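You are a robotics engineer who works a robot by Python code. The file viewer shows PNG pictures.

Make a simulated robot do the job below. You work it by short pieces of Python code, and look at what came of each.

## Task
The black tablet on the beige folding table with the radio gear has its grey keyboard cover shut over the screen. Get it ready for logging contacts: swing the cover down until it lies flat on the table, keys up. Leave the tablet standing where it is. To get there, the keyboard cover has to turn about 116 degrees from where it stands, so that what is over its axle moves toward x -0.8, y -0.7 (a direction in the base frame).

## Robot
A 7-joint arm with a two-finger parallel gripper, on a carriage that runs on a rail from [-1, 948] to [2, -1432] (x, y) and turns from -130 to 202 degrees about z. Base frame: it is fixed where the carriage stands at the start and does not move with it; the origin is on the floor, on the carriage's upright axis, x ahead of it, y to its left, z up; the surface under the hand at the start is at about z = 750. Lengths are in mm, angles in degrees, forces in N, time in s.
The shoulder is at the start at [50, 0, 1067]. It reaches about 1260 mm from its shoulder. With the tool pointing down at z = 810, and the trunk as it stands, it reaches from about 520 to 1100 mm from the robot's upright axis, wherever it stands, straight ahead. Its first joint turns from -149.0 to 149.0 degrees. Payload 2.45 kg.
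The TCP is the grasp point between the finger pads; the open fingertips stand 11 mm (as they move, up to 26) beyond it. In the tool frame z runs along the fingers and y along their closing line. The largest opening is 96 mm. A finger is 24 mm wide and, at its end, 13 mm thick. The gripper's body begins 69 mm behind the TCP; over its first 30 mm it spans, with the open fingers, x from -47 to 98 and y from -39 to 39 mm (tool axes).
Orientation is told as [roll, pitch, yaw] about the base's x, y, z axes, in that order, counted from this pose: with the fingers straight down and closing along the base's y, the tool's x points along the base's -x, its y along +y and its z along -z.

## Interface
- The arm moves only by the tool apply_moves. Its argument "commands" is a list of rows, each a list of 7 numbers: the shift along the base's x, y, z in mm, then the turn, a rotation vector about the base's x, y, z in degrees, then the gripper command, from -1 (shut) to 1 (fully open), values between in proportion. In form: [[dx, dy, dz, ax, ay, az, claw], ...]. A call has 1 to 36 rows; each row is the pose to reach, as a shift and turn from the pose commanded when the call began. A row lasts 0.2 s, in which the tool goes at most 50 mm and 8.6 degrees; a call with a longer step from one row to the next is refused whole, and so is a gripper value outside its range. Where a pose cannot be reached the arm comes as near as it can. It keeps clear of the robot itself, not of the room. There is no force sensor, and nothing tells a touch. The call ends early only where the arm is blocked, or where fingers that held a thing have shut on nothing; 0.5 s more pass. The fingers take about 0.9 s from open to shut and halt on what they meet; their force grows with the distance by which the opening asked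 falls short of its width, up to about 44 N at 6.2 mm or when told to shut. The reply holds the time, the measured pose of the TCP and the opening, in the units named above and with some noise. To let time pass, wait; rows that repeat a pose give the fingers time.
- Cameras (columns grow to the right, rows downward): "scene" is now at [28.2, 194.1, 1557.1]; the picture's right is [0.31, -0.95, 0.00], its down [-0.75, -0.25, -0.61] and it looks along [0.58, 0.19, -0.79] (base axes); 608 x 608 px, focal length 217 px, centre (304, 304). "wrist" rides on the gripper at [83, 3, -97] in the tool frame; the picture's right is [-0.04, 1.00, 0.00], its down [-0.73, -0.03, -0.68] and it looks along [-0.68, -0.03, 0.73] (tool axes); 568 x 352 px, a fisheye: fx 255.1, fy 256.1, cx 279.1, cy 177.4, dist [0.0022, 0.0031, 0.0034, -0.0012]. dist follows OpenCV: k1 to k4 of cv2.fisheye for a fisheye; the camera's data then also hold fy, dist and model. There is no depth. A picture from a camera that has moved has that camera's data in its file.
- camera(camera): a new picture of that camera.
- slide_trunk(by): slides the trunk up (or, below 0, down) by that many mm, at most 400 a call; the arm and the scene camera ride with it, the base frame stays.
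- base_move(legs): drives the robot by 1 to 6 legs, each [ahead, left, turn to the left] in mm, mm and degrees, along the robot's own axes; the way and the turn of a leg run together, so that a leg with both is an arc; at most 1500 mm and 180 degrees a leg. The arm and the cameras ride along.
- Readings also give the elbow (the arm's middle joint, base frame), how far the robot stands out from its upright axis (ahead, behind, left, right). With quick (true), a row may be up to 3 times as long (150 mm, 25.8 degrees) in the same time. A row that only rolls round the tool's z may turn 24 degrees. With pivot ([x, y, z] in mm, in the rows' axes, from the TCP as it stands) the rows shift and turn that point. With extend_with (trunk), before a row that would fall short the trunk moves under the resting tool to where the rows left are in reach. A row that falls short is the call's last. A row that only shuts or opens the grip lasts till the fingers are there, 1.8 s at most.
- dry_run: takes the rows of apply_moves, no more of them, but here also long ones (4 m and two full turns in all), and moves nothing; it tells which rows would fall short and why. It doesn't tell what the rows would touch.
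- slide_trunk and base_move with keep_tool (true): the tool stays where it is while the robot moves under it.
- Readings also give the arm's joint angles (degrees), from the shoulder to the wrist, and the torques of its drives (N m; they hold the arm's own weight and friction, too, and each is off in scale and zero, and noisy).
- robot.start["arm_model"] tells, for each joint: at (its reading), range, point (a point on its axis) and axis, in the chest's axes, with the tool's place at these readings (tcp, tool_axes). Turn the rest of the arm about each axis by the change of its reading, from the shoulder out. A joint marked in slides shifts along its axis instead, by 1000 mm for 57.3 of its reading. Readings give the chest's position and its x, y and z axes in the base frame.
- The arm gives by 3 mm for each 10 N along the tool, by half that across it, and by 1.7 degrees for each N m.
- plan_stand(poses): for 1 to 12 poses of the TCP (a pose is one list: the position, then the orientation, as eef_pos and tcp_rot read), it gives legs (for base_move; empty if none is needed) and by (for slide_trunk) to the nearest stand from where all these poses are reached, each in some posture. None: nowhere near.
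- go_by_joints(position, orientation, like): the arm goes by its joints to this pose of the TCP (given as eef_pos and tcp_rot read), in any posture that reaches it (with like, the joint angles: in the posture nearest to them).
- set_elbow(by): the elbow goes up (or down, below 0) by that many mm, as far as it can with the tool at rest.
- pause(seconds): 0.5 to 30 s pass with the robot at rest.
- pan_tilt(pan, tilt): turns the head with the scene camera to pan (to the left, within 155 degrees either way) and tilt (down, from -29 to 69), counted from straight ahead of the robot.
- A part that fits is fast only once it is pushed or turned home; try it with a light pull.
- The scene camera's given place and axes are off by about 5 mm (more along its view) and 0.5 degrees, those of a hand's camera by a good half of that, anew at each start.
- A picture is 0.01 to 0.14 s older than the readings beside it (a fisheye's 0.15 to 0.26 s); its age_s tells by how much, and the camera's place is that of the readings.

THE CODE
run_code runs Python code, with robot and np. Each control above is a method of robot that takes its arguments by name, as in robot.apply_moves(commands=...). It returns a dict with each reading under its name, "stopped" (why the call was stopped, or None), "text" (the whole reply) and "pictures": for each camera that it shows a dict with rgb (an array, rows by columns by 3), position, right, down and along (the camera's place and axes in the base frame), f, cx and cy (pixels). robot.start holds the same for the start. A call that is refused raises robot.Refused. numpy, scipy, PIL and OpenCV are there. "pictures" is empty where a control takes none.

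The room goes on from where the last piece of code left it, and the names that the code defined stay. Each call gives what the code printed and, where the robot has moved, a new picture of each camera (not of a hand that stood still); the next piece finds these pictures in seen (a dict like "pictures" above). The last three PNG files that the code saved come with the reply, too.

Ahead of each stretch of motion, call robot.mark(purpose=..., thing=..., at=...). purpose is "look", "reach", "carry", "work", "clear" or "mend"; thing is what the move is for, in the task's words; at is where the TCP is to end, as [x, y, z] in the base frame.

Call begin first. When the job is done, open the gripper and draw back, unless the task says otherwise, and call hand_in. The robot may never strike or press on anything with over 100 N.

Request:
begin()

```text
The code runs in /workdir/runs/start0.
clock: 0.0
eef_pos: [732.3, 210.5, 1034.2]
tcp_rot: [0.0, -0.1, 0.0]
opening: 95.8
joint angles: [-17.1, 104.4, 10.0, 5.8, 0.0, -104.4, 17.1]
joint torques: [0.78, 23.61, 12.4, 11.17, -0.06, 0.11, -0.07]
elbow: [639.9, 182.0, 1224.1]
trunk travel left (down, up): [-572.0, 138.0]
robot x, y, heading: [0.2, -0.5, -0.2]
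stands out: [778.0, 219.0, 1158.0, 1642.0]
chest position: [-0.4, 0.1, 1067.6]
chest axes: [[1.0, 0.0, 0.0], [0.0, 1.0, 0.0], [0.0, 0.0, 1.0]]
head pan, tilt: [18.2, 52.2]
at 0 s; pictures: scene, wrist
```

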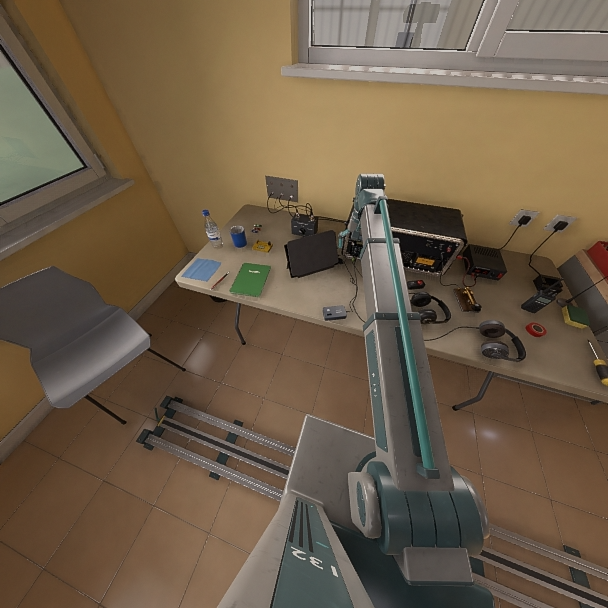

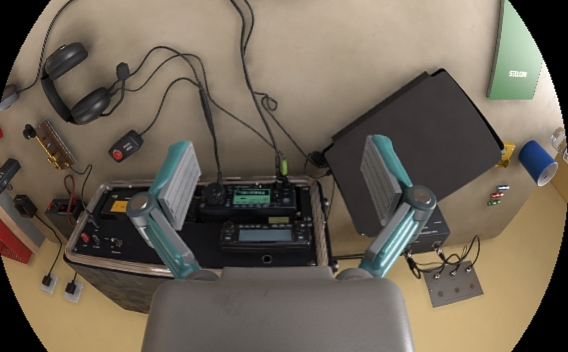

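```python
from PIL import Image
import cv2
st=robot.start
print(st.keys())
for k,v in st['pictures'].items():
    print(k,{a:b for a,b in v.items() if a!='rgb'})
print(st['arm_model'])
def crop(p,box,s,name):
    im=Image.fromarray(np.asarray(p['rgb']).astype(np.uint8)).crop(box)
    im=im.resize((im.width*s,im.height*s),Image.BICUBIC); im.save(name)
S0=st['pictures']['scene'];W0=st['pictures']['wrist']
crop(S0,(260,200,380,320),8,'s.png')
crop(W0,(290,40,540,260),4,'w.png')
```

```text
dict_keys(['stopped', 'text', 'clock', 'eef_pos', 'tcp_rot', 'opening', 'joint angles', 'joint torques', 'elbow', 'trunk travel left (down, up)', 'robot x, y, heading', 'stands out', 'chest position', 'chest axes', 'head pan, tilt', 'pictures', 'arm_model'])
scene {'position': array([  28.2,  194.1, 1557.1]), 'right': array([ 0.3129, -0.9498,  0.    ]), 'down': array([-0.7508, -0.2473, -0.6125]), 'along': array([ 0.5817,  0.1916, -0.7905]), 'f': 217.4, 'cx': 304.0, 'cy': 304.0, 'age_s': 0.019}
wrist {'position': array([ 648.6,  213.1, 1130.4]), 'right': array([ 3.980e-02,  9.992e-01, -2.000e-04]), 'down': array([ 0.7342, -0.0291,  0.6783]), 'along': array([ 0.6778, -0.0271, -0.7348]), 'f': 255.1, 'cx': 279.1, 'cy': 177.4, 'fy': 256.1, 'dist': array([ 0.0022,  0.0031,  0.0034, -0.0012]), 'model': 'fisheye', 'age_s': 0.255}
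{'at': [-17.14, 104.39, 10.04, 5.78, 0.0, -104.38, 17.13], 'range': [[-147.0, 147.0], [38.0, 138.0], [0.0, 17.0], [0.0, 17.0], [-164.0, 164.0], [-115.0, 115.0], [-172.0, 172.0]], 'point': [[50.0, 0.0, -130.0], [50.0, 0.0, 0.0], [526.9, 147.1, 128.0], [638.8, 181.6, 158.1], [638.8, 181.6, 158.1], [731.4, 210.1, 182.9], [731.4, 210.1, 117.9]], 'axis': [[0.0, 0.0, -1.0], [0.2946, -0.9556, 0.0], [0.9256, 0.2854, 0.2485], [0.9256, 0.2854, 0.2485], [0.9256, 0.2854, 0.2485], [0.2946, -0.9556, 0.0001], [0.0001, -0.0001, -1.0]], 'slides': [False, False, True, True, False, False, False], 'tcp': [731.4, 210.1, -33.7], 'tool_axes': [[-1.0, 0.0, -0.0001], [0.0, 1.0, -0.0001], [0.0001, -0.0001, -1.0]]}
at 0 s; pictures: s.png, w.png
```

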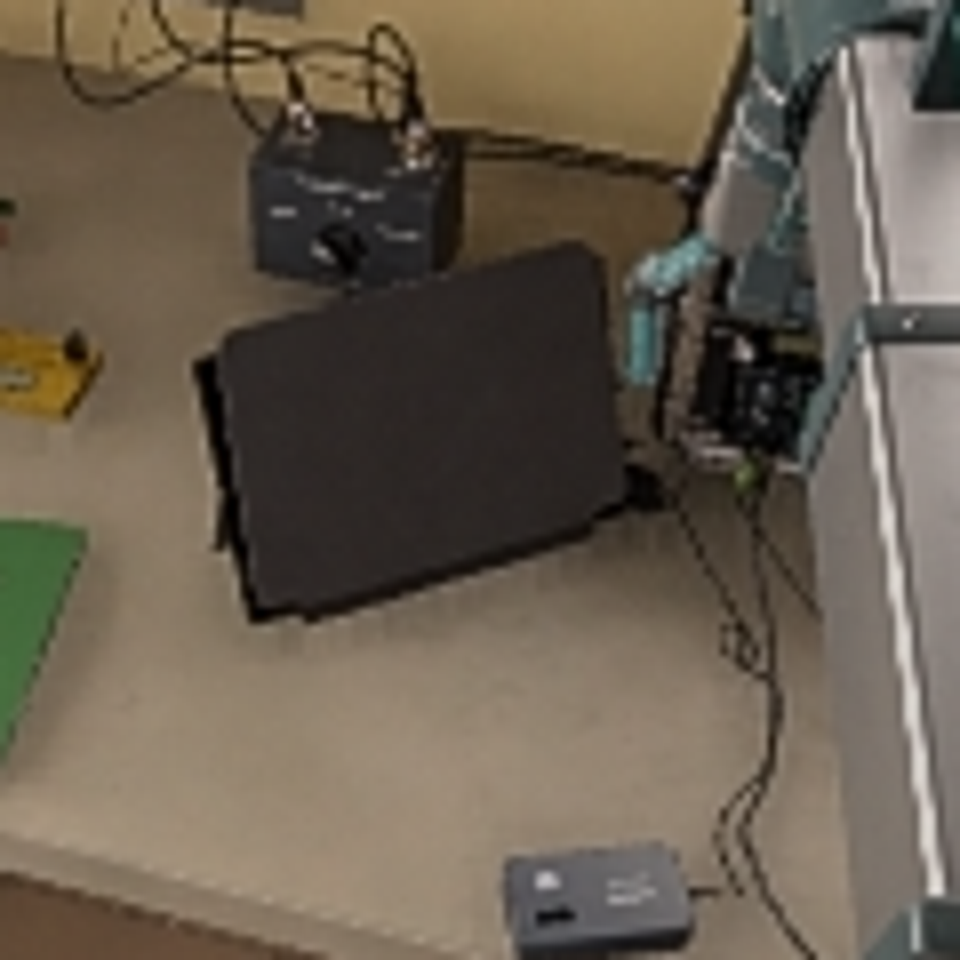

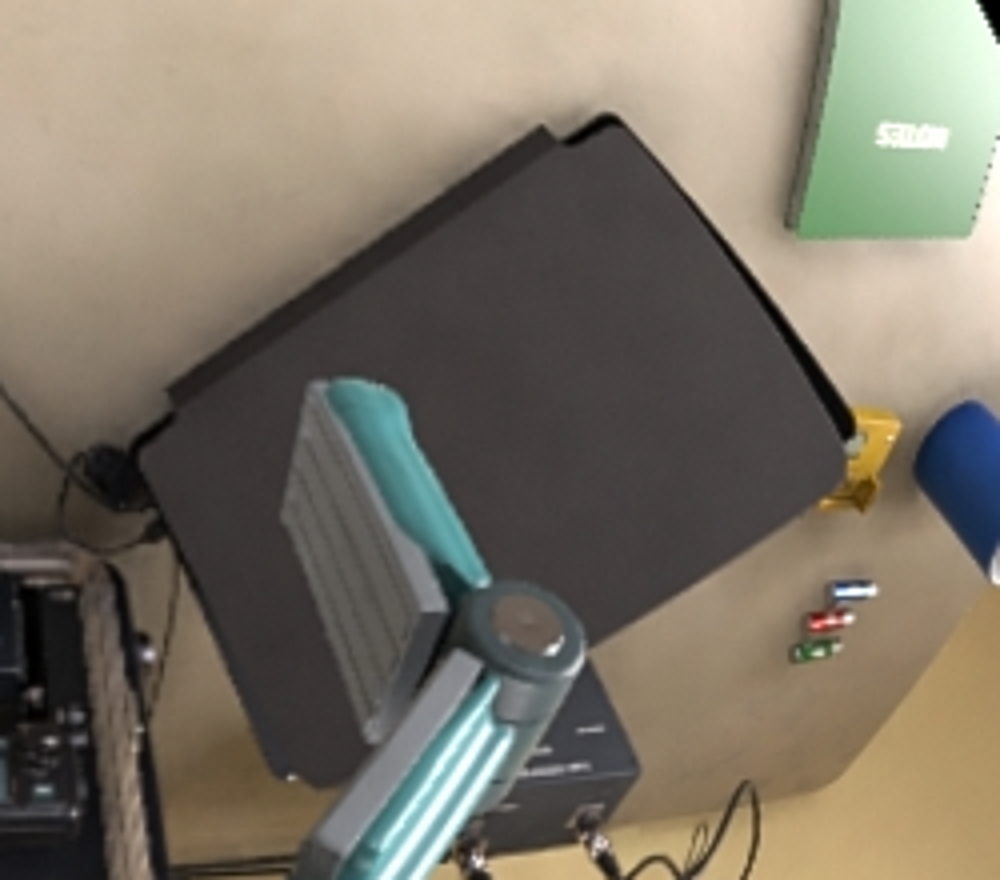

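```python
def ray(p,u,v):
    if p.get('model')=='fisheye':
        K=np.array([[p['f'],0,p['cx']],[0,p['fy'],p['cy']],[0,0,1.]])
        x,y=(u-p['cx'])/p['f'],(v-p['cy'])/p['fy']
        td=np.hypot(x,y);t=td;k=p['dist']
        for i in range(20): t=td/(1+k[0]*t**2+k[1]*t**4+k[2]*t**6+k[3]*t**8)
        d=np.array([x/td*np.sin(t),y/td*np.sin(t),np.cos(t)])
    else:
        d=np.array([(u-p['cx'])/p['f'],(v-p['cy'])/p['f'],1.])
    d=d[0]*p['right']+d[1]*p['down']+d[2]*p['along']
    return np.array(p['position'],float),d/np.linalg.norm(d)
def proj(p,X):
    X=np.atleast_2d(X)-p['position']
    x,y,z=X@p['right'],X@p['down'],X@p['along']
    if p.get('model')=='fisheye':
        r=np.hypot(x,y);t=np.arctan2(r,z);k=p['dist']
        td=t*(1+k[0]*t**2+k[1]*t**4+k[2]*t**6+k[3]*t**8)
        return np.c_[p['cx']+p['f']*td*x/r,p['cy']+p['fy']*td*y/r]
    return np.c_[p['cx']+p['f']*x/z,p['cy']+p['f']*y/z]
def tri(rs):
    A=np.zeros((3,3));b=np.zeros(3)
    for o,d in rs:
        M=np.eye(3)-np.outer(d,d);A+=M;b+=M@o
    X=np.linalg.solve(A,b)
    return X,[round(float(np.linalg.norm(np.cross(X-o,d))),1) for o,d in rs]
def onz(r,z):
    o,d=r;return o+d*(z-o[2])/d[2]
np.set_printoptions(precision=1,suppress=True)
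sc=lambda x,y:(260+x/8-.5,200+y/8-.5)
wc=lambda x,y:(290+x/4-.5,40+y/4-.5)
for n,a,b in [('TL',(220,335),(860,470)),('TR',(598,235),(290,800)),('BL',(257,612),(615,118)),('BR',(628,497),(132,452)),('hL',(308,623),(543,125)),('hR',(592,533),(167,388))]:
    print(n,tri([ray(S0,*sc(*a)),ray(W0,*wc(*b))]),onz(ray(S0,*sc(*a)),750),onz(ray(W0,*wc(*b)),750))
print('book',tri([ray(S0,*sc(88,530)),ray(W0,*wc(798,238))]))
for n,uv in dict(box=(334,312),boxtl=(323,307),boxtr=(344,305),bookbr=(260,296),booktr=(271,266),edge1=(260,304),edge2=(320,320),switch=(304,232),radio=(345,256)).items(): print(n,onz(ray(S0,*uv),755))
```

```text
TL (array([831. , 543.7, 911.6]), [6.7, 6.7]) [1044.9  637.2  750. ] [952.2 771.2 750. ]
TR (array([1102.2,  370.9,  847.8]), [5.5, 5.5]) [1261.7  396.1  750. ] [1245.4  422.7  750. ]
BL (array([764.3, 497.8, 754. ]), [10.1, 10.1]) [777.4 508.9 750. ] [759.9 489.1 750. ]
BR (array([913.6, 287.5, 788.2]), [11.2, 11.2]) [962.6 303.9 750. ] [939.2 283.3 750. ]
hL (array([774.2, 466.5, 745.3]), [9.7, 9.7]) [778.4 474.  750. ] [767.7 452.8 750. ]
hR (array([897.2, 305.3, 765.1]), [11.5, 11.5]) [919.3 319.  750. ] [903.3 297.  750. ]
book (array([812.4, 641.8, 743.9]), [7.3, 7.3])
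box [617.4 244.8 755. ]
boxtl [629.2 299.7 755. ]
boxtr [671.1 210.  755. ]
bookbr [598.5 604.5 755. ]
booktr [809.2 638.9 755. ]
edge1 [554.2 583.6 755. ]
edge2 [555.7 293.5 755. ]
switch [1161.6  567.4  755. ]
radio [1015.4  276.2  755. ]
at 0 s; pictures: none, as the robot has not moved
```

```python
def avg(cam,n=6):
    ps=[robot.camera(camera=cam)['pictures'][cam] for i in range(n)]
    p=dict(ps[-1]);p['rgb']=np.mean([q['rgb'].astype(float) for q in ps],0)
    for k in ['position','right','down','along']: p[k]=np.mean([q[k] for q in ps],0)
    return p
def crop(p,box,s,name,g=1.0,pts=None,lines=None):
    a=(255*(np.asarray(p['rgb'],float)/255)**g).clip(0,255).astype(np.uint8)
    im=Image.fromarray(a).crop(box)
    im=np.array(im.resize((im.width*s,im.height*s),Image.BICUBIC))
    f=lambda X:((proj(p,X)+.5-np.array(box[:2]))*s)
    if pts is not None:
        for q in f(pts): cv2.circle(im,(int(q[0]),int(q[1])),3,(255,0,0),-1)
    if lines is not None:
        for a_,b_ in lines:
            q=f(np.linspace(a_,b_,30)); cv2.polylines(im,[q.astype(np.int32)],False,(0,255,0),1)
    Image.fromarray(im).save(name)
S0=avg('scene');W0=avg('wrist')
crop(S0,(270,215,360,290),11,'s.png',0.55)
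crop(W0,(290,40,540,260),4,'w.png',0.6)
n=np.array([0.754,0.657,0]);h=np.array([0.657,-0.754,0]);Z=np.array([0,0,1.])
def onplane(r,P,N):
    o,d=r;return o+d*((P-o)@N)/(d@N)
u=np.cos(np.radians(64))*n+np.sin(np.radians(64))*Z
N=np.cross(h,u)
P=onz(ray(W0,*wc(615,125)),758)
for nm,b in [('TL',(860,470)),('TR',(290,805)),('BL',(615,120)),('BR',(132,455))]:
    X=onplane(ray(W0,*wc(*b)),P,N);print(nm,X,(X-P)@h,(X-P)@u)
P=onz(ray(S0,*sc(257,612)),758)
for nm,b in [('TL',(218,335)),('TR',(598,235)),('BL',(257,612)),('BR',(628,497))]:
    X=onplane(ray(S0,*sc(*b)),P,N);print(nm,X,(X-P)@h,(X-P)@u)
```

```text
TL [821.3 530.5 914.1] 4.909333515560044 173.6402123807866
TR [992.6 333.4 913.5] 266.078552834348 173.03841637511508
BL [758.9 484.8 756.2] -1.6218153600903495 -1.963149875477148
BR [935.8 282.2 756.7] 267.3909069173475 -1.4564266768200433
TL [835.8 547.4 915.7] 11.823987944818919 175.4691125744515
TR [1005.4  354.2  917.7] 268.9584169118077 177.70558732806234
BL [770.  505.7 758. ] 0.0 2.043621057735361e-13
BR [949.4 302.3 761.4] 271.2803548376615 3.7578116456927027
at 0 s; pictures: s.png, w.png
```

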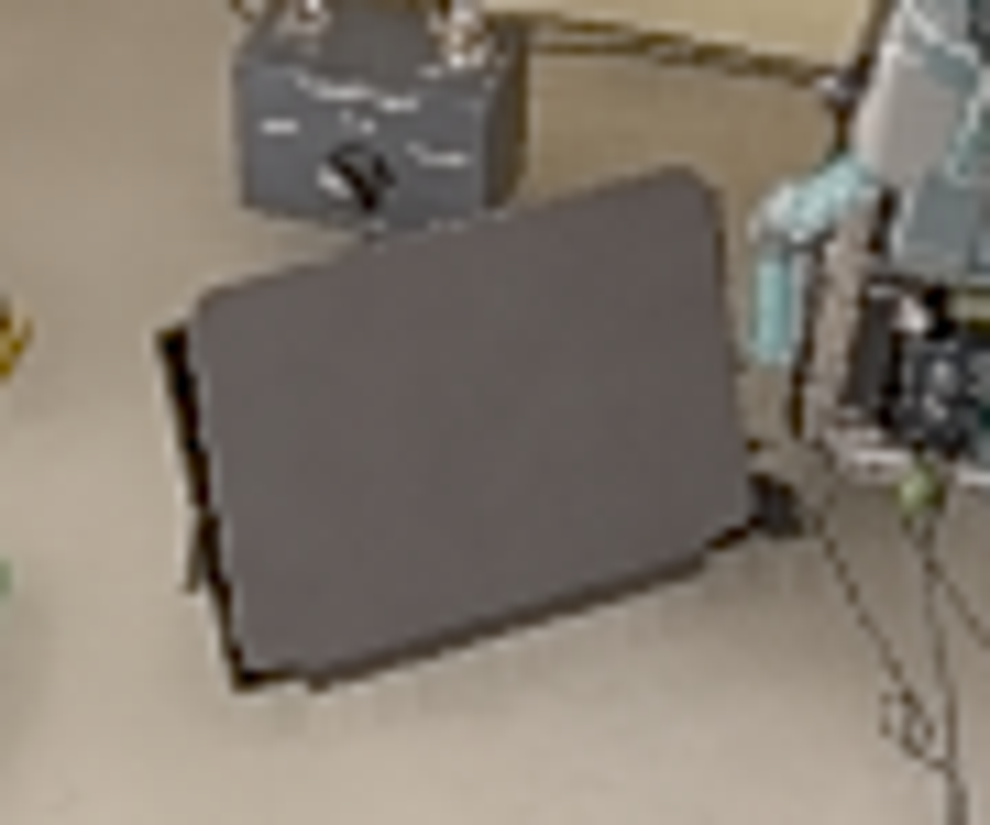

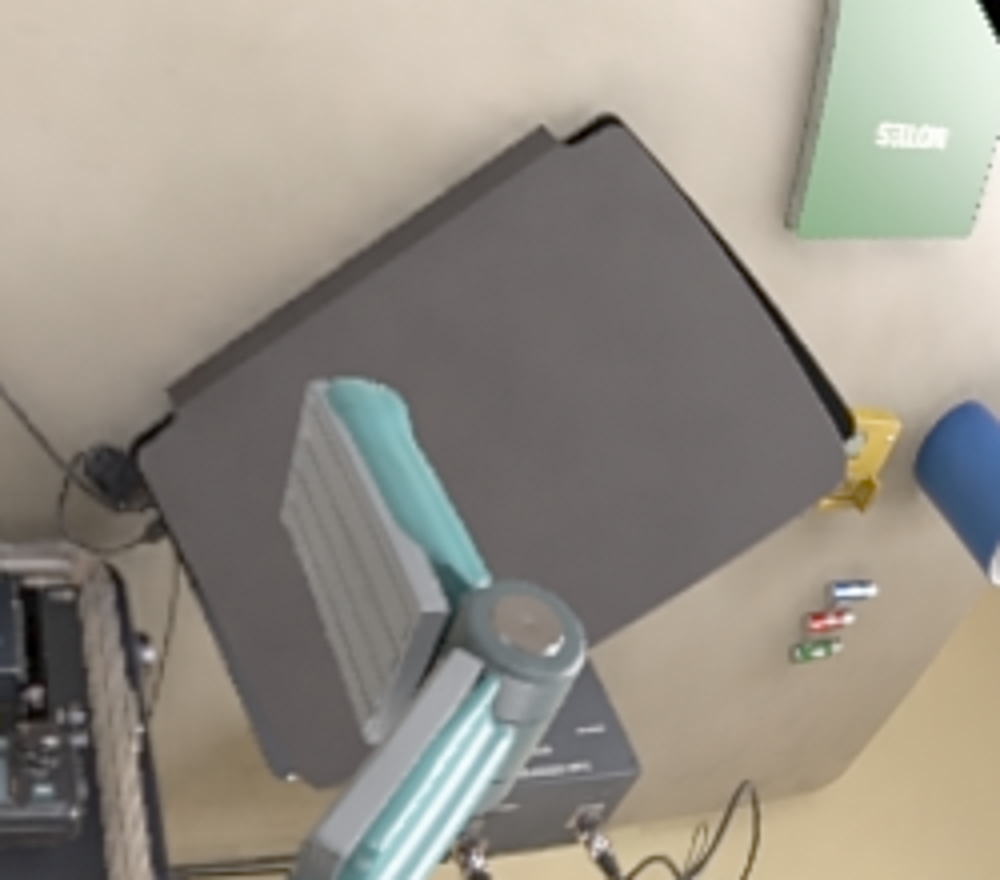

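```python
from scipy.spatial.transform import Rotation as Rot, Slerp
from scipy.optimize import least_squares
R0=np.diag([-1.,1,-1])
def R_of(rpy): return Rot.from_euler('xyz',rpy,degrees=True).as_matrix()@R0
def rpy_of(R): return Rot.from_matrix(R@R0.T).as_euler('xyz',degrees=True)
def dirv(a): # direction at angle a from the table in front
    a=np.radians(a);return -np.cos(a)*n+np.sin(a)*Z
def Rt(a):
    z=-dirv(a);x=-h;x=x/np.linalg.norm(x);z=z/np.linalg.norm(z);return np.c_[x,np.cross(z,x),z]
am=st['arm_model']
def fk(q,chest):
    p=np.array(am['tcp']);R=np.array(am['tool_axes']).T
    for i in range(6,-1,-1):
        d=q[i]-am['at'][i];ax=np.array(am['axis'][i]);pt=np.array(am['point'][i])
        if am['slides'][i]: p=p+ax*d*1000/57.3
        else:
            M=Rot.from_rotvec(ax*np.radians(d)).as_matrix();p=pt+M@(p-pt);R=M@R
    return p+chest,R
def ik(P,R,q0,chest):
    def f(q):
        p,r=fk(q,chest);return np.r_[p-P,300*Rot.from_matrix(r@R.T).as_rotvec(),0.01*(q[2]-q[3])]
    return least_squares(f,q0).x
H=np.array([850,385,758.])
for cz in (1067,1200):
    q=np.array(am['at']);print(cz)
    for a,r in [(100,250),(116,250),(116,175),(100,175),(80,175),(60,175),(40,175),(20,175)]:
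        q=ik(H+r*dirv(a),Rt(a),q,np.array([0,0,cz]));print(a,r,q)
def row(P,R,g,P0,R0_): return list(map(float,np.r_[P-P0,Rot.from_matrix(R@R0_.T).as_rotvec(degrees=True),g]))
Pc=np.array(st['eef_pos']);Rc=R_of(st['tcp_rot'])
print(robot.dry_run(commands=[row(H+r*dirv(a),Rt(a),0,Pc,Rc) for a,r in [(116,250),(116,175),(100,175),(80,175),(60,175),(40,175),(20,175)]])['text'])
```

```text
1067
100 250 [ -27.    98.9   14.8   14.8   -2.5 -108.5   75.3]
116 250 [ -28.6   95.8   18.1   18.1   -6.4 -121.1   75.4]
116 175 [ -28.2   92.3   17.1   17.1   -6.3 -117.6   75.4]
100 175 [ -26.8   94.6   14.2   14.2   -2.5 -104.3   75.3]
80 175 [-24.4  95.3  10.5  10.5   2.9 -85.7  73.4]
60 175 [-21.5  92.5   6.9   6.9  10.7 -64.3  68.1]
40 175 [-18.1  84.6   4.2   4.2  27.5 -40.3  53.1]
20 175 [-15.3  72.1   3.1   3.1  80.9 -24.4   0.6]
1200
100 250 [ -27.    91.    14.5   14.5   -2.5 -100.7   75.6]
116 250 [ -28.6   88.8   18.    18.    -6.  -114.2   76.3]
116 175 [ -28.2   85.1   17.1   17.1   -6.  -110.4   76.3]
100 175 [-26.8  86.6  14.2  14.2  -2.5 -96.3  75.6]
80 175 [-24.4  86.1  10.4  10.4   2.9 -76.5  72.9]
60 175 [-21.5  81.7   7.1   7.1  12.  -53.7  65.7]
40 175 [-18.1  72.5   5.    5.   36.7 -30.   42. ]
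20 175 [-15.3  60.4   4.7   4.7 106.5 -25.2 -27.5]
would fall short: row 1, 2 (row 1: joint 3, 6 at its end (1 is at the shoulder); short by 80.0 mm and 14.0 degrees; another posture of the arm reaches the last pose; with extend_with the robot looks for a place from which the rows are in reach)
at 0 s; pictures: scene, wrist
```

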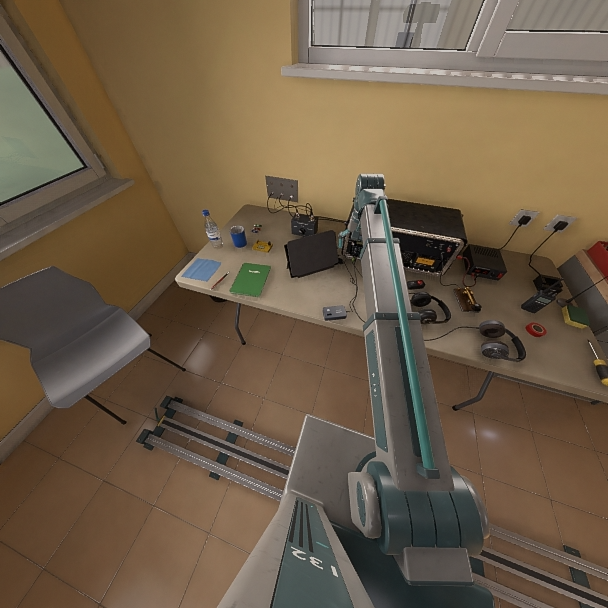

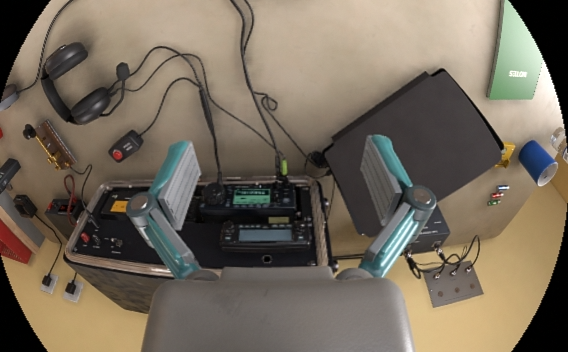

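```python
def g_of(mm): return float(np.clip(mm/48-1,-1,1))
cur=dict(P=np.array(st['eef_pos'],float),R=R_of(st['tcp_rot']),g=96.)
def show(r):
    print({k:r[k] for k in ['stopped','clock','eef_pos','tcp_rot','opening','joint angles','joint torques','chest position']})
def run(poses,dry=False):
    rows=[row(P,R,g_of(g),cur['P'],cur['R']) for P,R,g in poses]
    if dry:
        t=robot.dry_run(commands=rows)['text'];print(t);return t
    r=robot.apply_moves(commands=rows);show(r)
    if r['stopped'] is None: cur.update(P=np.array(poses[-1][0],float),R=poses[-1][1],g=poses[-1][2])
    else:
        print(r['text']);cur.update(P=np.array(r['eef_pos'],float),R=R_of(r['tcp_rot']),g=poses[-1][2])
    return r
def line(P,R,g,k):
    sl=Slerp([0,1],Rot.from_matrix([cur['R'],R]));out=[]
    for i in range(1,k+1):
        t=i/k;s=t*t*(3-2*t)
        out.append((cur['P']+(P-cur['P'])*s,sl(s).as_matrix(),cur['g']+(g-cur['g'])*t))
    return out
n=n/np.linalg.norm(n);h=h/np.linalg.norm(h)
T=np.array([911,436,914.])
P1=T+70*dirv(100)
ps=line(P1,Rt(100),30,12)
t=run(ps,True)
if 'would fall short' not in t:
    robot.mark(purpose='reach',thing='keyboard cover',at=P1.tolist())
    r=run(ps)
    W1=avg('wrist');S1=avg('scene')
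    crop(W1,(0,0,568,352),2,'w.png',0.6)
    crop(S1,(260,180,380,300),8,'s.png',0.6)
```

```text
every row is in reach
{'stopped': None, 'clock': 3.0, 'eef_pos': [918.9, 444.4, 983.2], 'tcp_rot': [-10.2, 0.2, -48.9], 'opening': 29.5, 'joint angles': [-27.6, 97.3, 17.1, 15.0, -2.3, -107.1, 76.0], 'joint torques': [0.72, 33.63, 5.48, 5.96, -0.01, -0.1, 0.0], 'chest position': [-0.4, 0.1, 1067.6]}
at 3 s; pictures: scene, wrist, w.png, s.png
```

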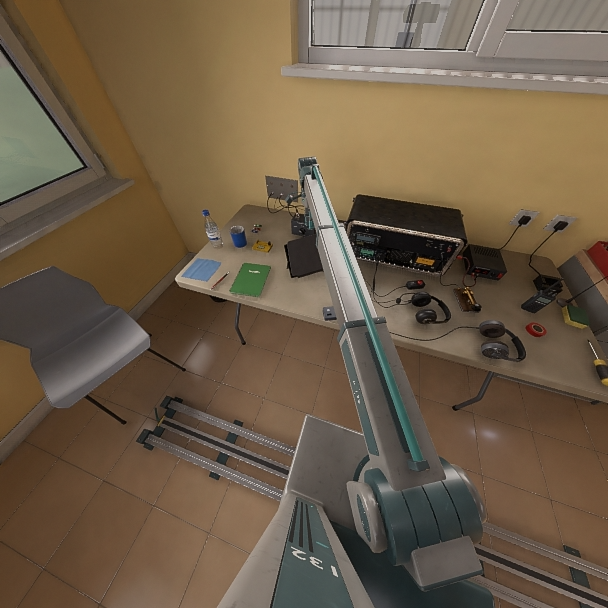

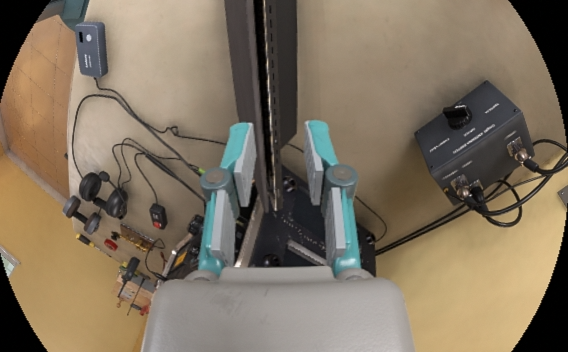

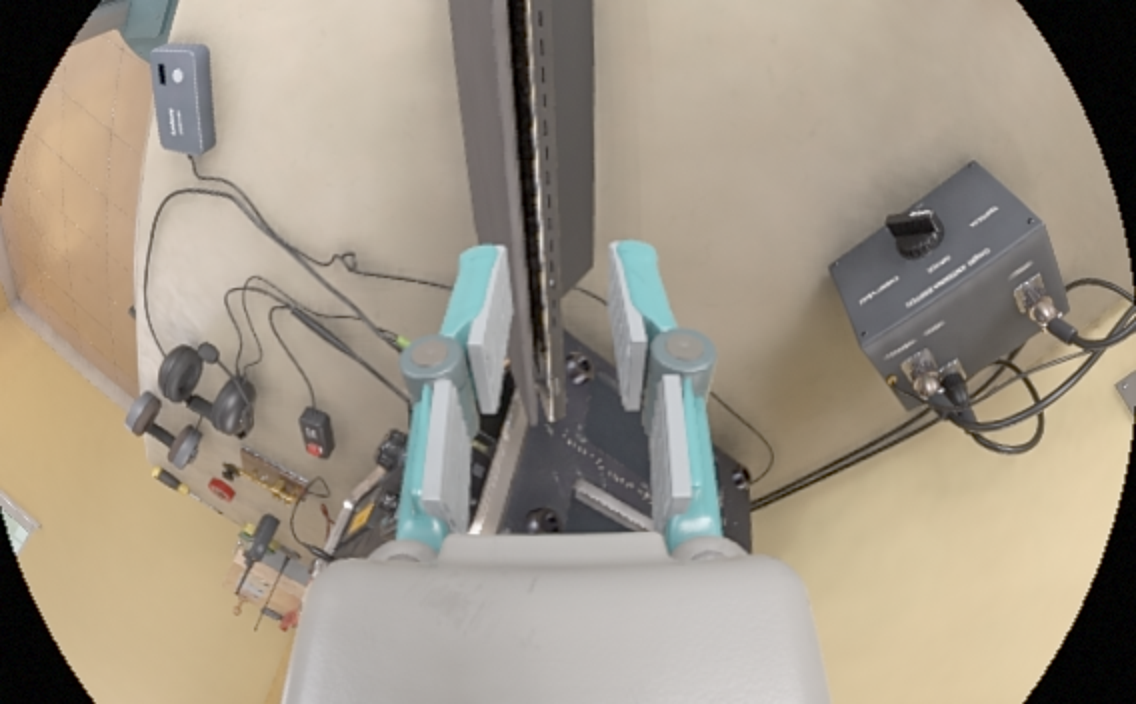

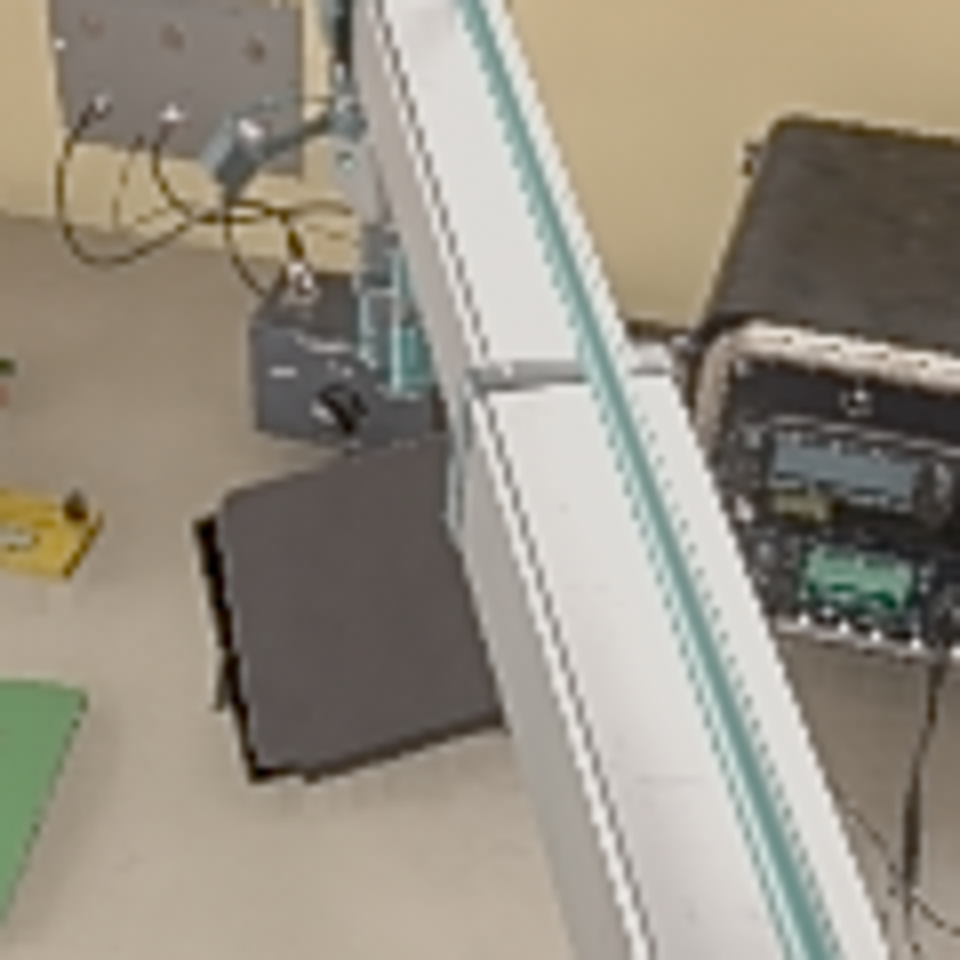

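```python
crop(W1,(215,0,335,120),9,'w.png',0.6)
crop(W1,(220,110,340,230),9,'w2.png',0.6)
crop(W0,(470,100,520,180),12,'w3.png',0.6)
print({a:b for a,b in W1.items() if a!='rgb'})
for v in (5,40,80,120,160,190):
    print(v,np.round(W1['rgb'][v-1:v+2,242:290].mean((0,2))).astype(int).tolist())
```

```text
{'position': array([ 880.3,  519.5, 1077.8]), 'right': array([ 0.8,  0.6, -0.2]), 'down': array([ 0.6, -0.5,  0.7]), 'along': array([ 0.3, -0.6, -0.7]), 'f': 255.1, 'cx': 279.1, 'cy': 177.4, 'fy': 256.1, 'dist': array([ 0.,  0.,  0., -0.]), 'model': 'fisheye', 'age_s': 0.229}
5 [66, 65, 64, 70, 77, 83, 85, 85, 85, 84, 79, 48, 12, 0, 0, 2, 3, 4, 5, 5, 21, 75, 154, 79, 50, 52, 53, 42, 41, 49, 53, 53, 53, 52, 46, 47, 47, 47, 47, 48, 48, 48, 48, 48, 48, 48, 47, 47]
40 [64, 62, 62, 61, 61, 61, 64, 78, 83, 83, 83, 82, 80, 63, 17, 0, 0, 2, 4, 6, 6, 6, 29, 87, 83, 61, 50, 51, 46, 25, 42, 50, 52, 53, 51, 45, 45, 45, 45, 45, 45, 45, 45, 45, 45, 45, 45, 44]
80 [63, 63, 62, 61, 62, 61, 60, 60, 58, 58, 70, 81, 86, 86, 82, 65, 47, 21, 2, 1, 2, 3, 2, 4, 29, 93, 189, 96, 51, 51, 50, 41, 50, 52, 51, 50, 48, 42, 42, 42, 42, 42, 42, 42, 42, 42, 42, 42]
120 [62, 62, 63, 63, 58, 57, 57, 58, 58, 58, 58, 58, 58, 61, 73, 81, 84, 83, 72, 50, 24, 4, 2, 9, 10, 8, 21, 80, 193, 124, 57, 50, 51, 37, 44, 53, 52, 47, 42, 41, 41, 41, 41, 42, 42, 42, 42, 41]
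160 [184, 155, 143, 141, 140, 139, 136, 135, 138, 140, 136, 136, 126, 100, 57, 54, 56, 60, 69, 75, 76, 65, 46, 21, 5, 3, 4, 3, 8, 46, 110, 137, 59, 45, 33, 32, 47, 49, 55, 60, 64, 67, 65, 66, 67, 69, 70, 72]
190 [112, 123, 134, 139, 138, 134, 133, 134, 104, 39, 8, 5, 6, 6, 12, 40, 52, 54, 53, 51, 55, 66, 76, 76, 62, 45, 34, 31, 27, 25, 28, 62, 121, 79, 55, 63, 81, 57, 48, 44, 40, 31, 30, 28, 39, 67, 101, 97]
at 3 s; pictures: w.png, w2.png, w3.png
```

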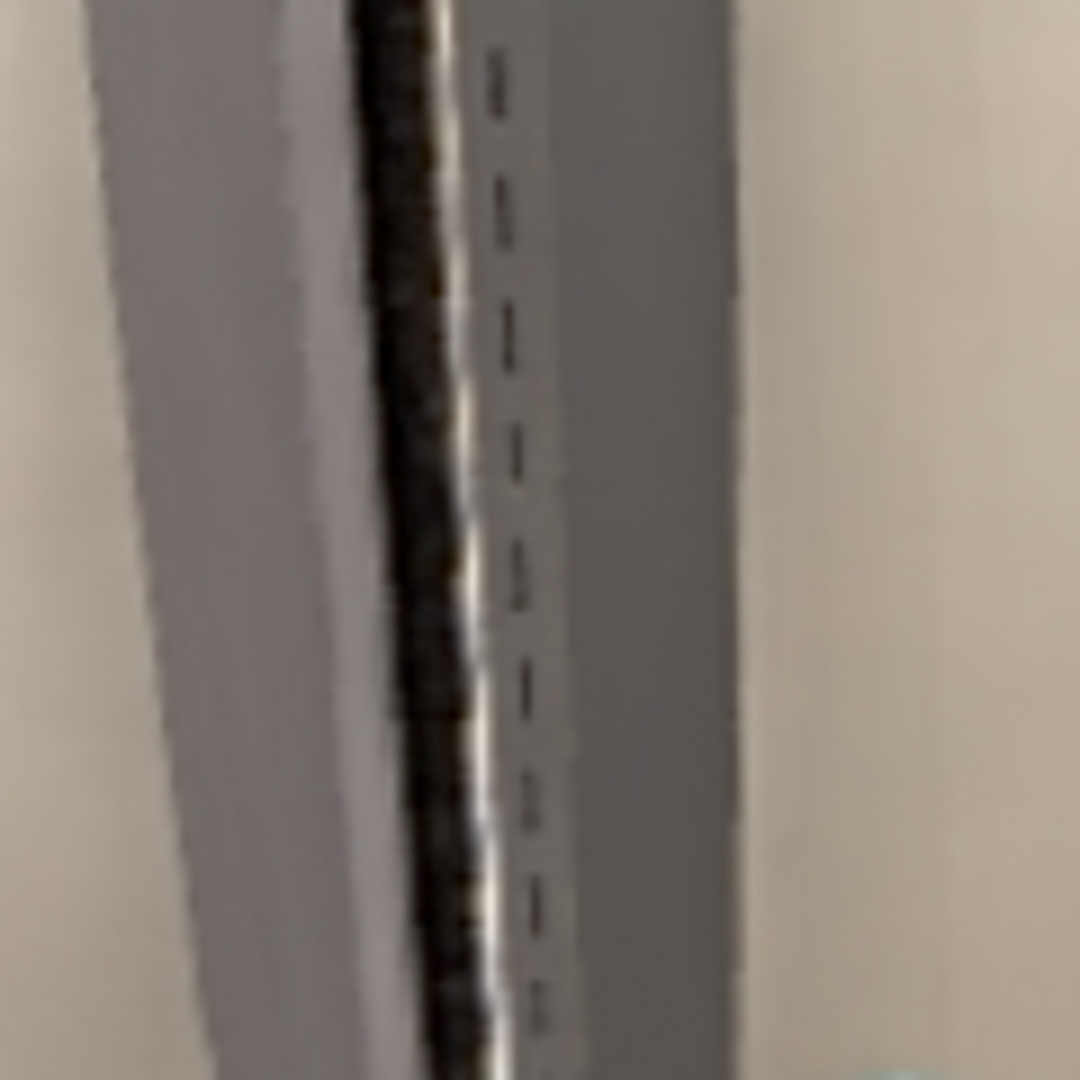

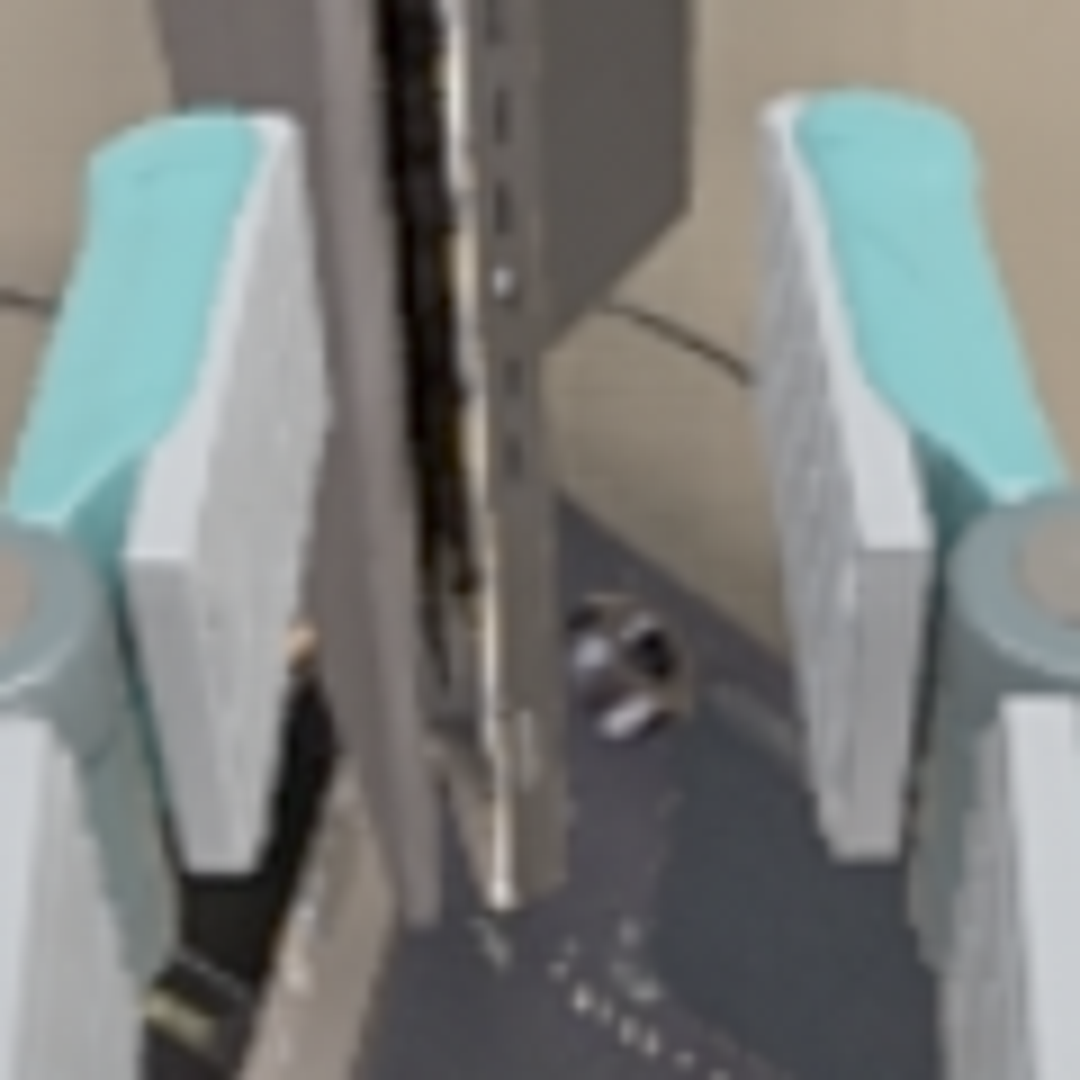

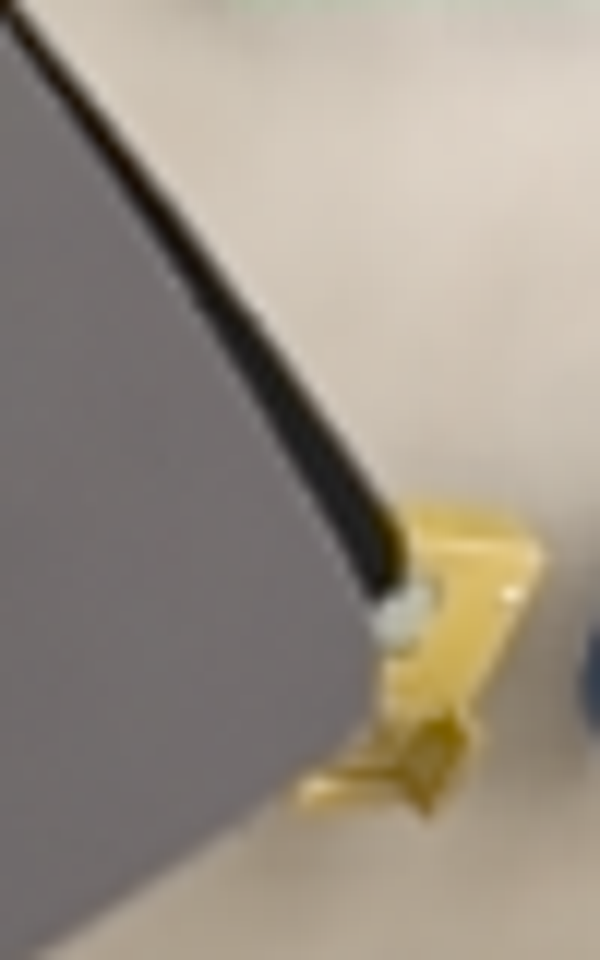

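```python
np.set_printoptions(precision=2,suppress=True)
def nhz(X): return np.array([X@n,X@h,X[2]])
def xyz(a,b,c): return a*n+b*h+c*Z
def ortho(p,z,x0=520,x1=1250,y0=0,y1=750,s=1.3):
    xs=np.arange(x1,x0,-1/s);ys=np.arange(y1,y0,-1/s)
    X,Y=np.meshgrid(xs,ys,indexing='ij')
    uv=proj(p,np.c_[X.ravel(),Y.ravel(),np.full(X.size,z)]).reshape(*X.shape,2).astype(np.float32)
    return cv2.remap((255*(np.asarray(p['rgb'],float)/255)**.7).astype(np.uint8),uv[...,0],uv[...,1],cv2.INTER_CUBIC)
Image.fromarray(ortho(W0,750)).save('o0.png');Image.fromarray(ortho(W1,750)).save('o1.png');Image.fromarray(ortho(S0,750)).save('o2.png')
c1=lambda x,y:(215+x/9-.5,y/9-.5)
c2=lambda x,y:(220+x/9-.5,110+y/9-.5)
X,e=tri([ray(W0,*wc(291,777)),ray(W1,*c2(503,895))]);print('glint',nhz(X),e)
for nm,uv in [('cf',c1(285,50)),('cb',c1(350,50)),('tf',c1(430,50)),('tb',c1(550,50)),('cf',c1(362,1050)),('cb',c1(420,1050)),('tf',c1(486,1050)),('tb',c1(585,1050)),('cR',c2(425,925)),('tR',c2(505,910))]:
    print(nm,nhz(onz(ray(W1,*uv),914)))
for nm,uv in [('hinge',c1(88,50)),('hinge',c1(212,1050)),('kick',c1(737,50)),('kick',c2(692,205))]:
    print(nm,nhz(onz(ray(W1,*uv),752)))
for nm,b in [('hL',(543,125)),('hR',(167,388)),('BL',(590,132)),('BR',(160,432))]: print(nm,nhz(onz(ray(W0,*wc(*b)),752)))
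for nm,b in [('top',(800,520)),('top',(600,643))]: print(nm,nhz(onz(ray(W0,*wc(*b)),914)))
print(nhz(W0['position']),nhz(W1['position']))
# fingertips in tool frame
Rm=R_of(r['tcp_rot']);Pm=np.array(r['eef_pos'])
for nm,uv,y in [('L near',c2(298,120),-14.75),('R near',c2(762,108),14.75),('L far',c2(332,400),-14.75),('R far',c2(752,390),14.75)]:
    o,d=ray(W1,*uv);o=Rm.T@(o-Pm);d=Rm.T@d
    print(nm,o+d*(y-o[1])/d[1], o+d*((11 if 'near' in nm else -11)-o[0])/d[0])
print(o)
```

```text
glint [962.21 395.51 905.02] [0.2, 0.2]
cf [954.61 197.69 914.  ]
cb [959.26 198.03 914.  ]
tf [964.89 198.36 914.  ]
tb [973.2 198.7 914. ]
cf [953.5  279.93 914.  ]
cb [958.56 279.7  914.  ]
tf [964.23 279.42 914.  ]
tb [972.61 278.94 914.  ]
cR [954.88 391.98 914.  ]
tR [964.55 387.56 914.  ]
hinge [875.92 205.84 752.  ]
hinge [875.87 373.22 752.  ]
kick [966.97 210.94 752.  ]
kick [965.67 396.53 752.  ]
hL [874.94 163.51 752.  ]
hR [874.86 368.92 752.  ]
BL [891.38 145.05 752.  ]
BR [892.46 385.88 752.  ]
top [972.56 169.77 914.  ]
top [970.17 261.64 914.  ]
[ 629.    265.43 1130.4 ] [1004.97  186.64 1077.8 ]
L near [  7.35 -14.75  31.48] [ 11.   -13.87  25.26]
R near [ 9.31 14.75 27.65] [11.   14.48 24.78]
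L far [-16.02 -14.75  32.2 ] [-11.   -13.83  25.63]
R far [-14.76  14.75  30.18] [-11.    14.3   25.27]
[ 82.3    3.26 -96.41]
at 3 s; pictures: o0.png, o1.png, o2.png
```

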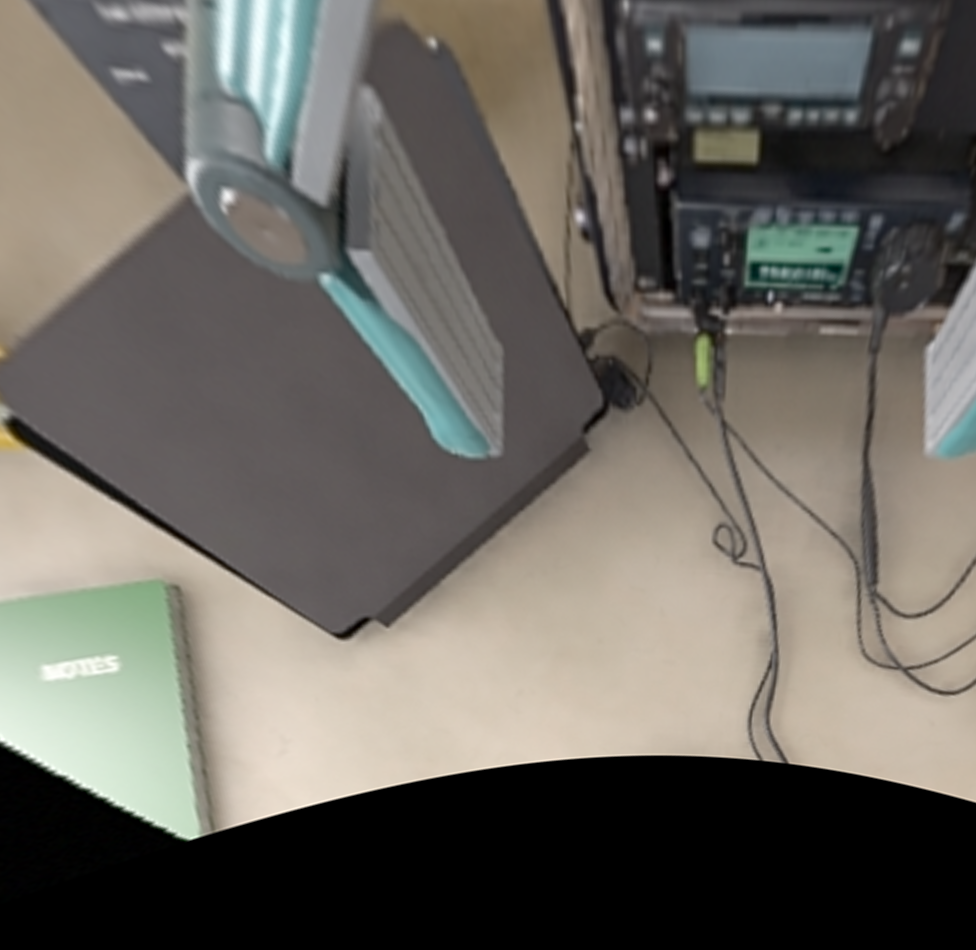

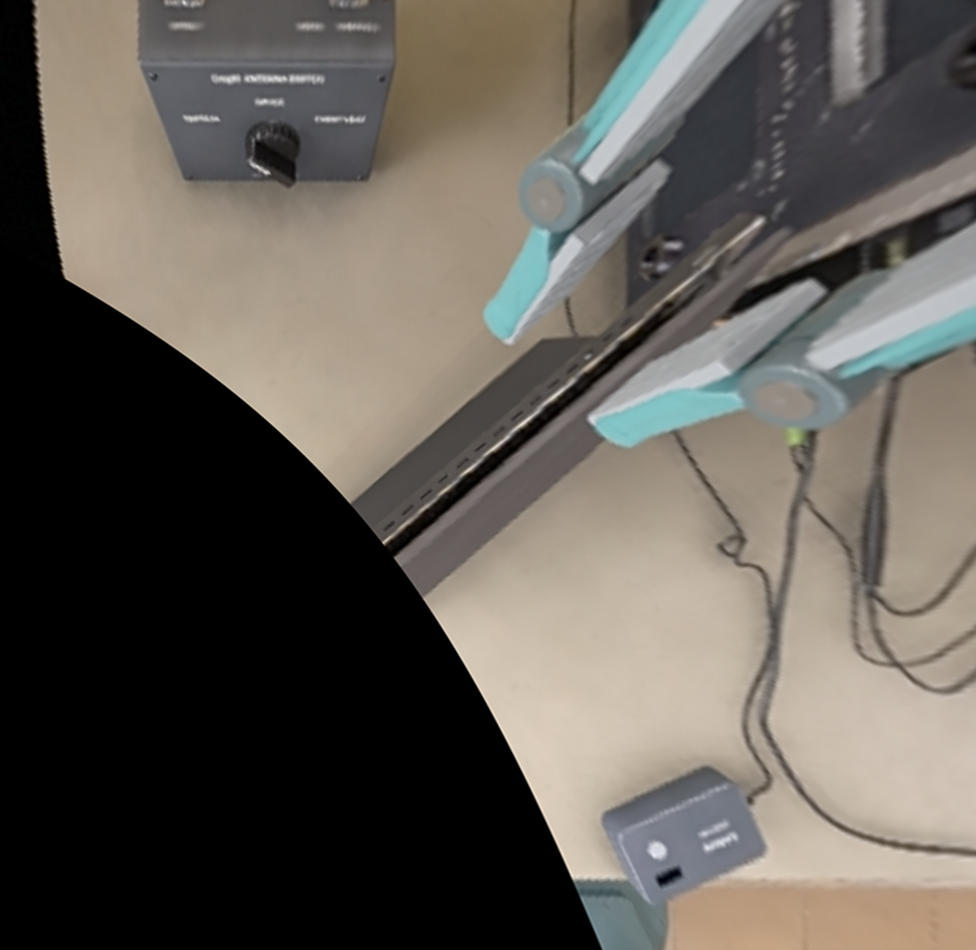

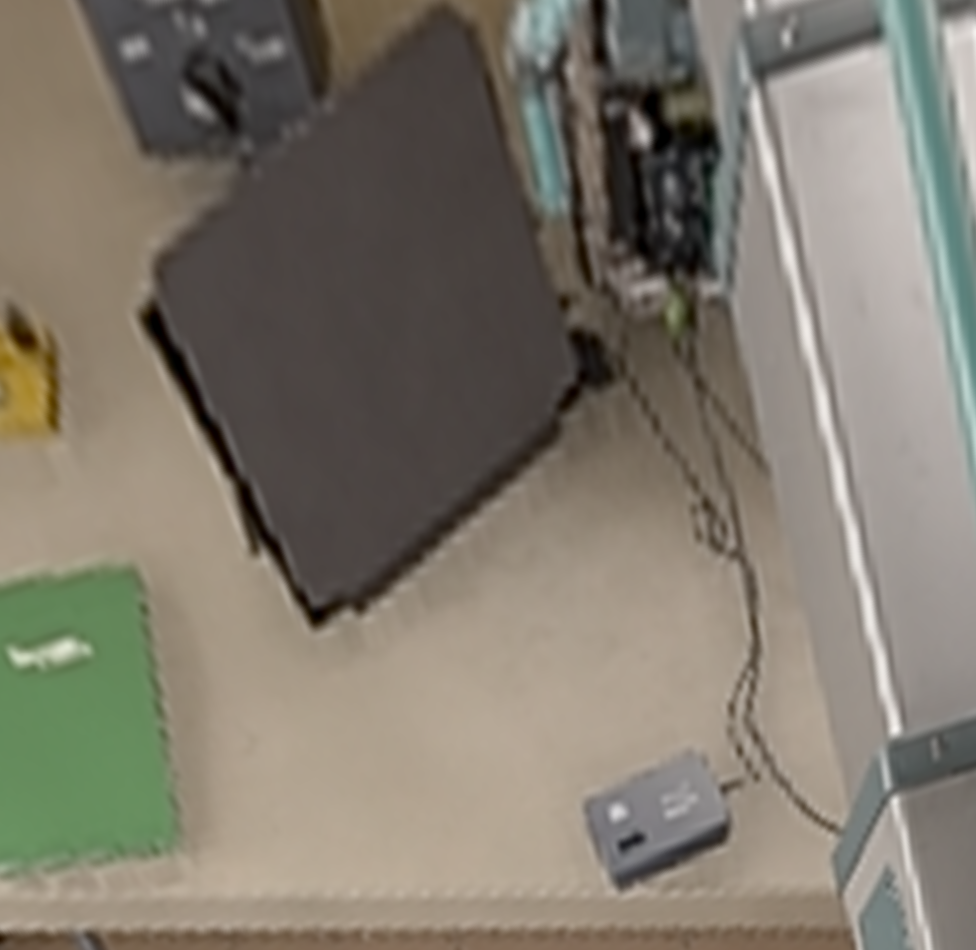

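```python
TIP=25.5
def tcp_from_tip(nn,zz,a,g,hh=266.):
    R=Rt(a);return xyz(nn,hh,zz)-R@np.array([0,g/2,TIP])
P2=tcp_from_tip(965,936,90,20)
robot.mark(purpose='reach',thing='keyboard cover',at=P2.tolist())
r=run(line(P2,Rt(90),20,5))
W2=avg('wrist');r2=r
crop(W2,(0,0,568,352),2,'w0.png',0.6)
crop(W2,(215,0,335,120),9,'w.png',0.6)
crop(W2,(220,120,340,240),9,'w2.png',0.6)
print(nhz(W2['position']))
```

```text
{'stopped': None, 'clock': 4.5, 'eef_pos': [895.8, 426.9, 960.5], 'tcp_rot': [0.0, 0.1, -48.9], 'opening': 19.7, 'joint angles': [-26.8, 96.6, 15.1, 13.1, 0.0, -96.7, 75.7], 'joint torques': [1.09, 30.69, 4.96, 5.3, 0.06, 0.18, -0.13], 'chest position': [-0.4, 0.1, 1067.6]}
[ 957.46  184.23 1057.5 ]
at 4 s; pictures: scene, wrist, w0.png, w.png, w2.png
```

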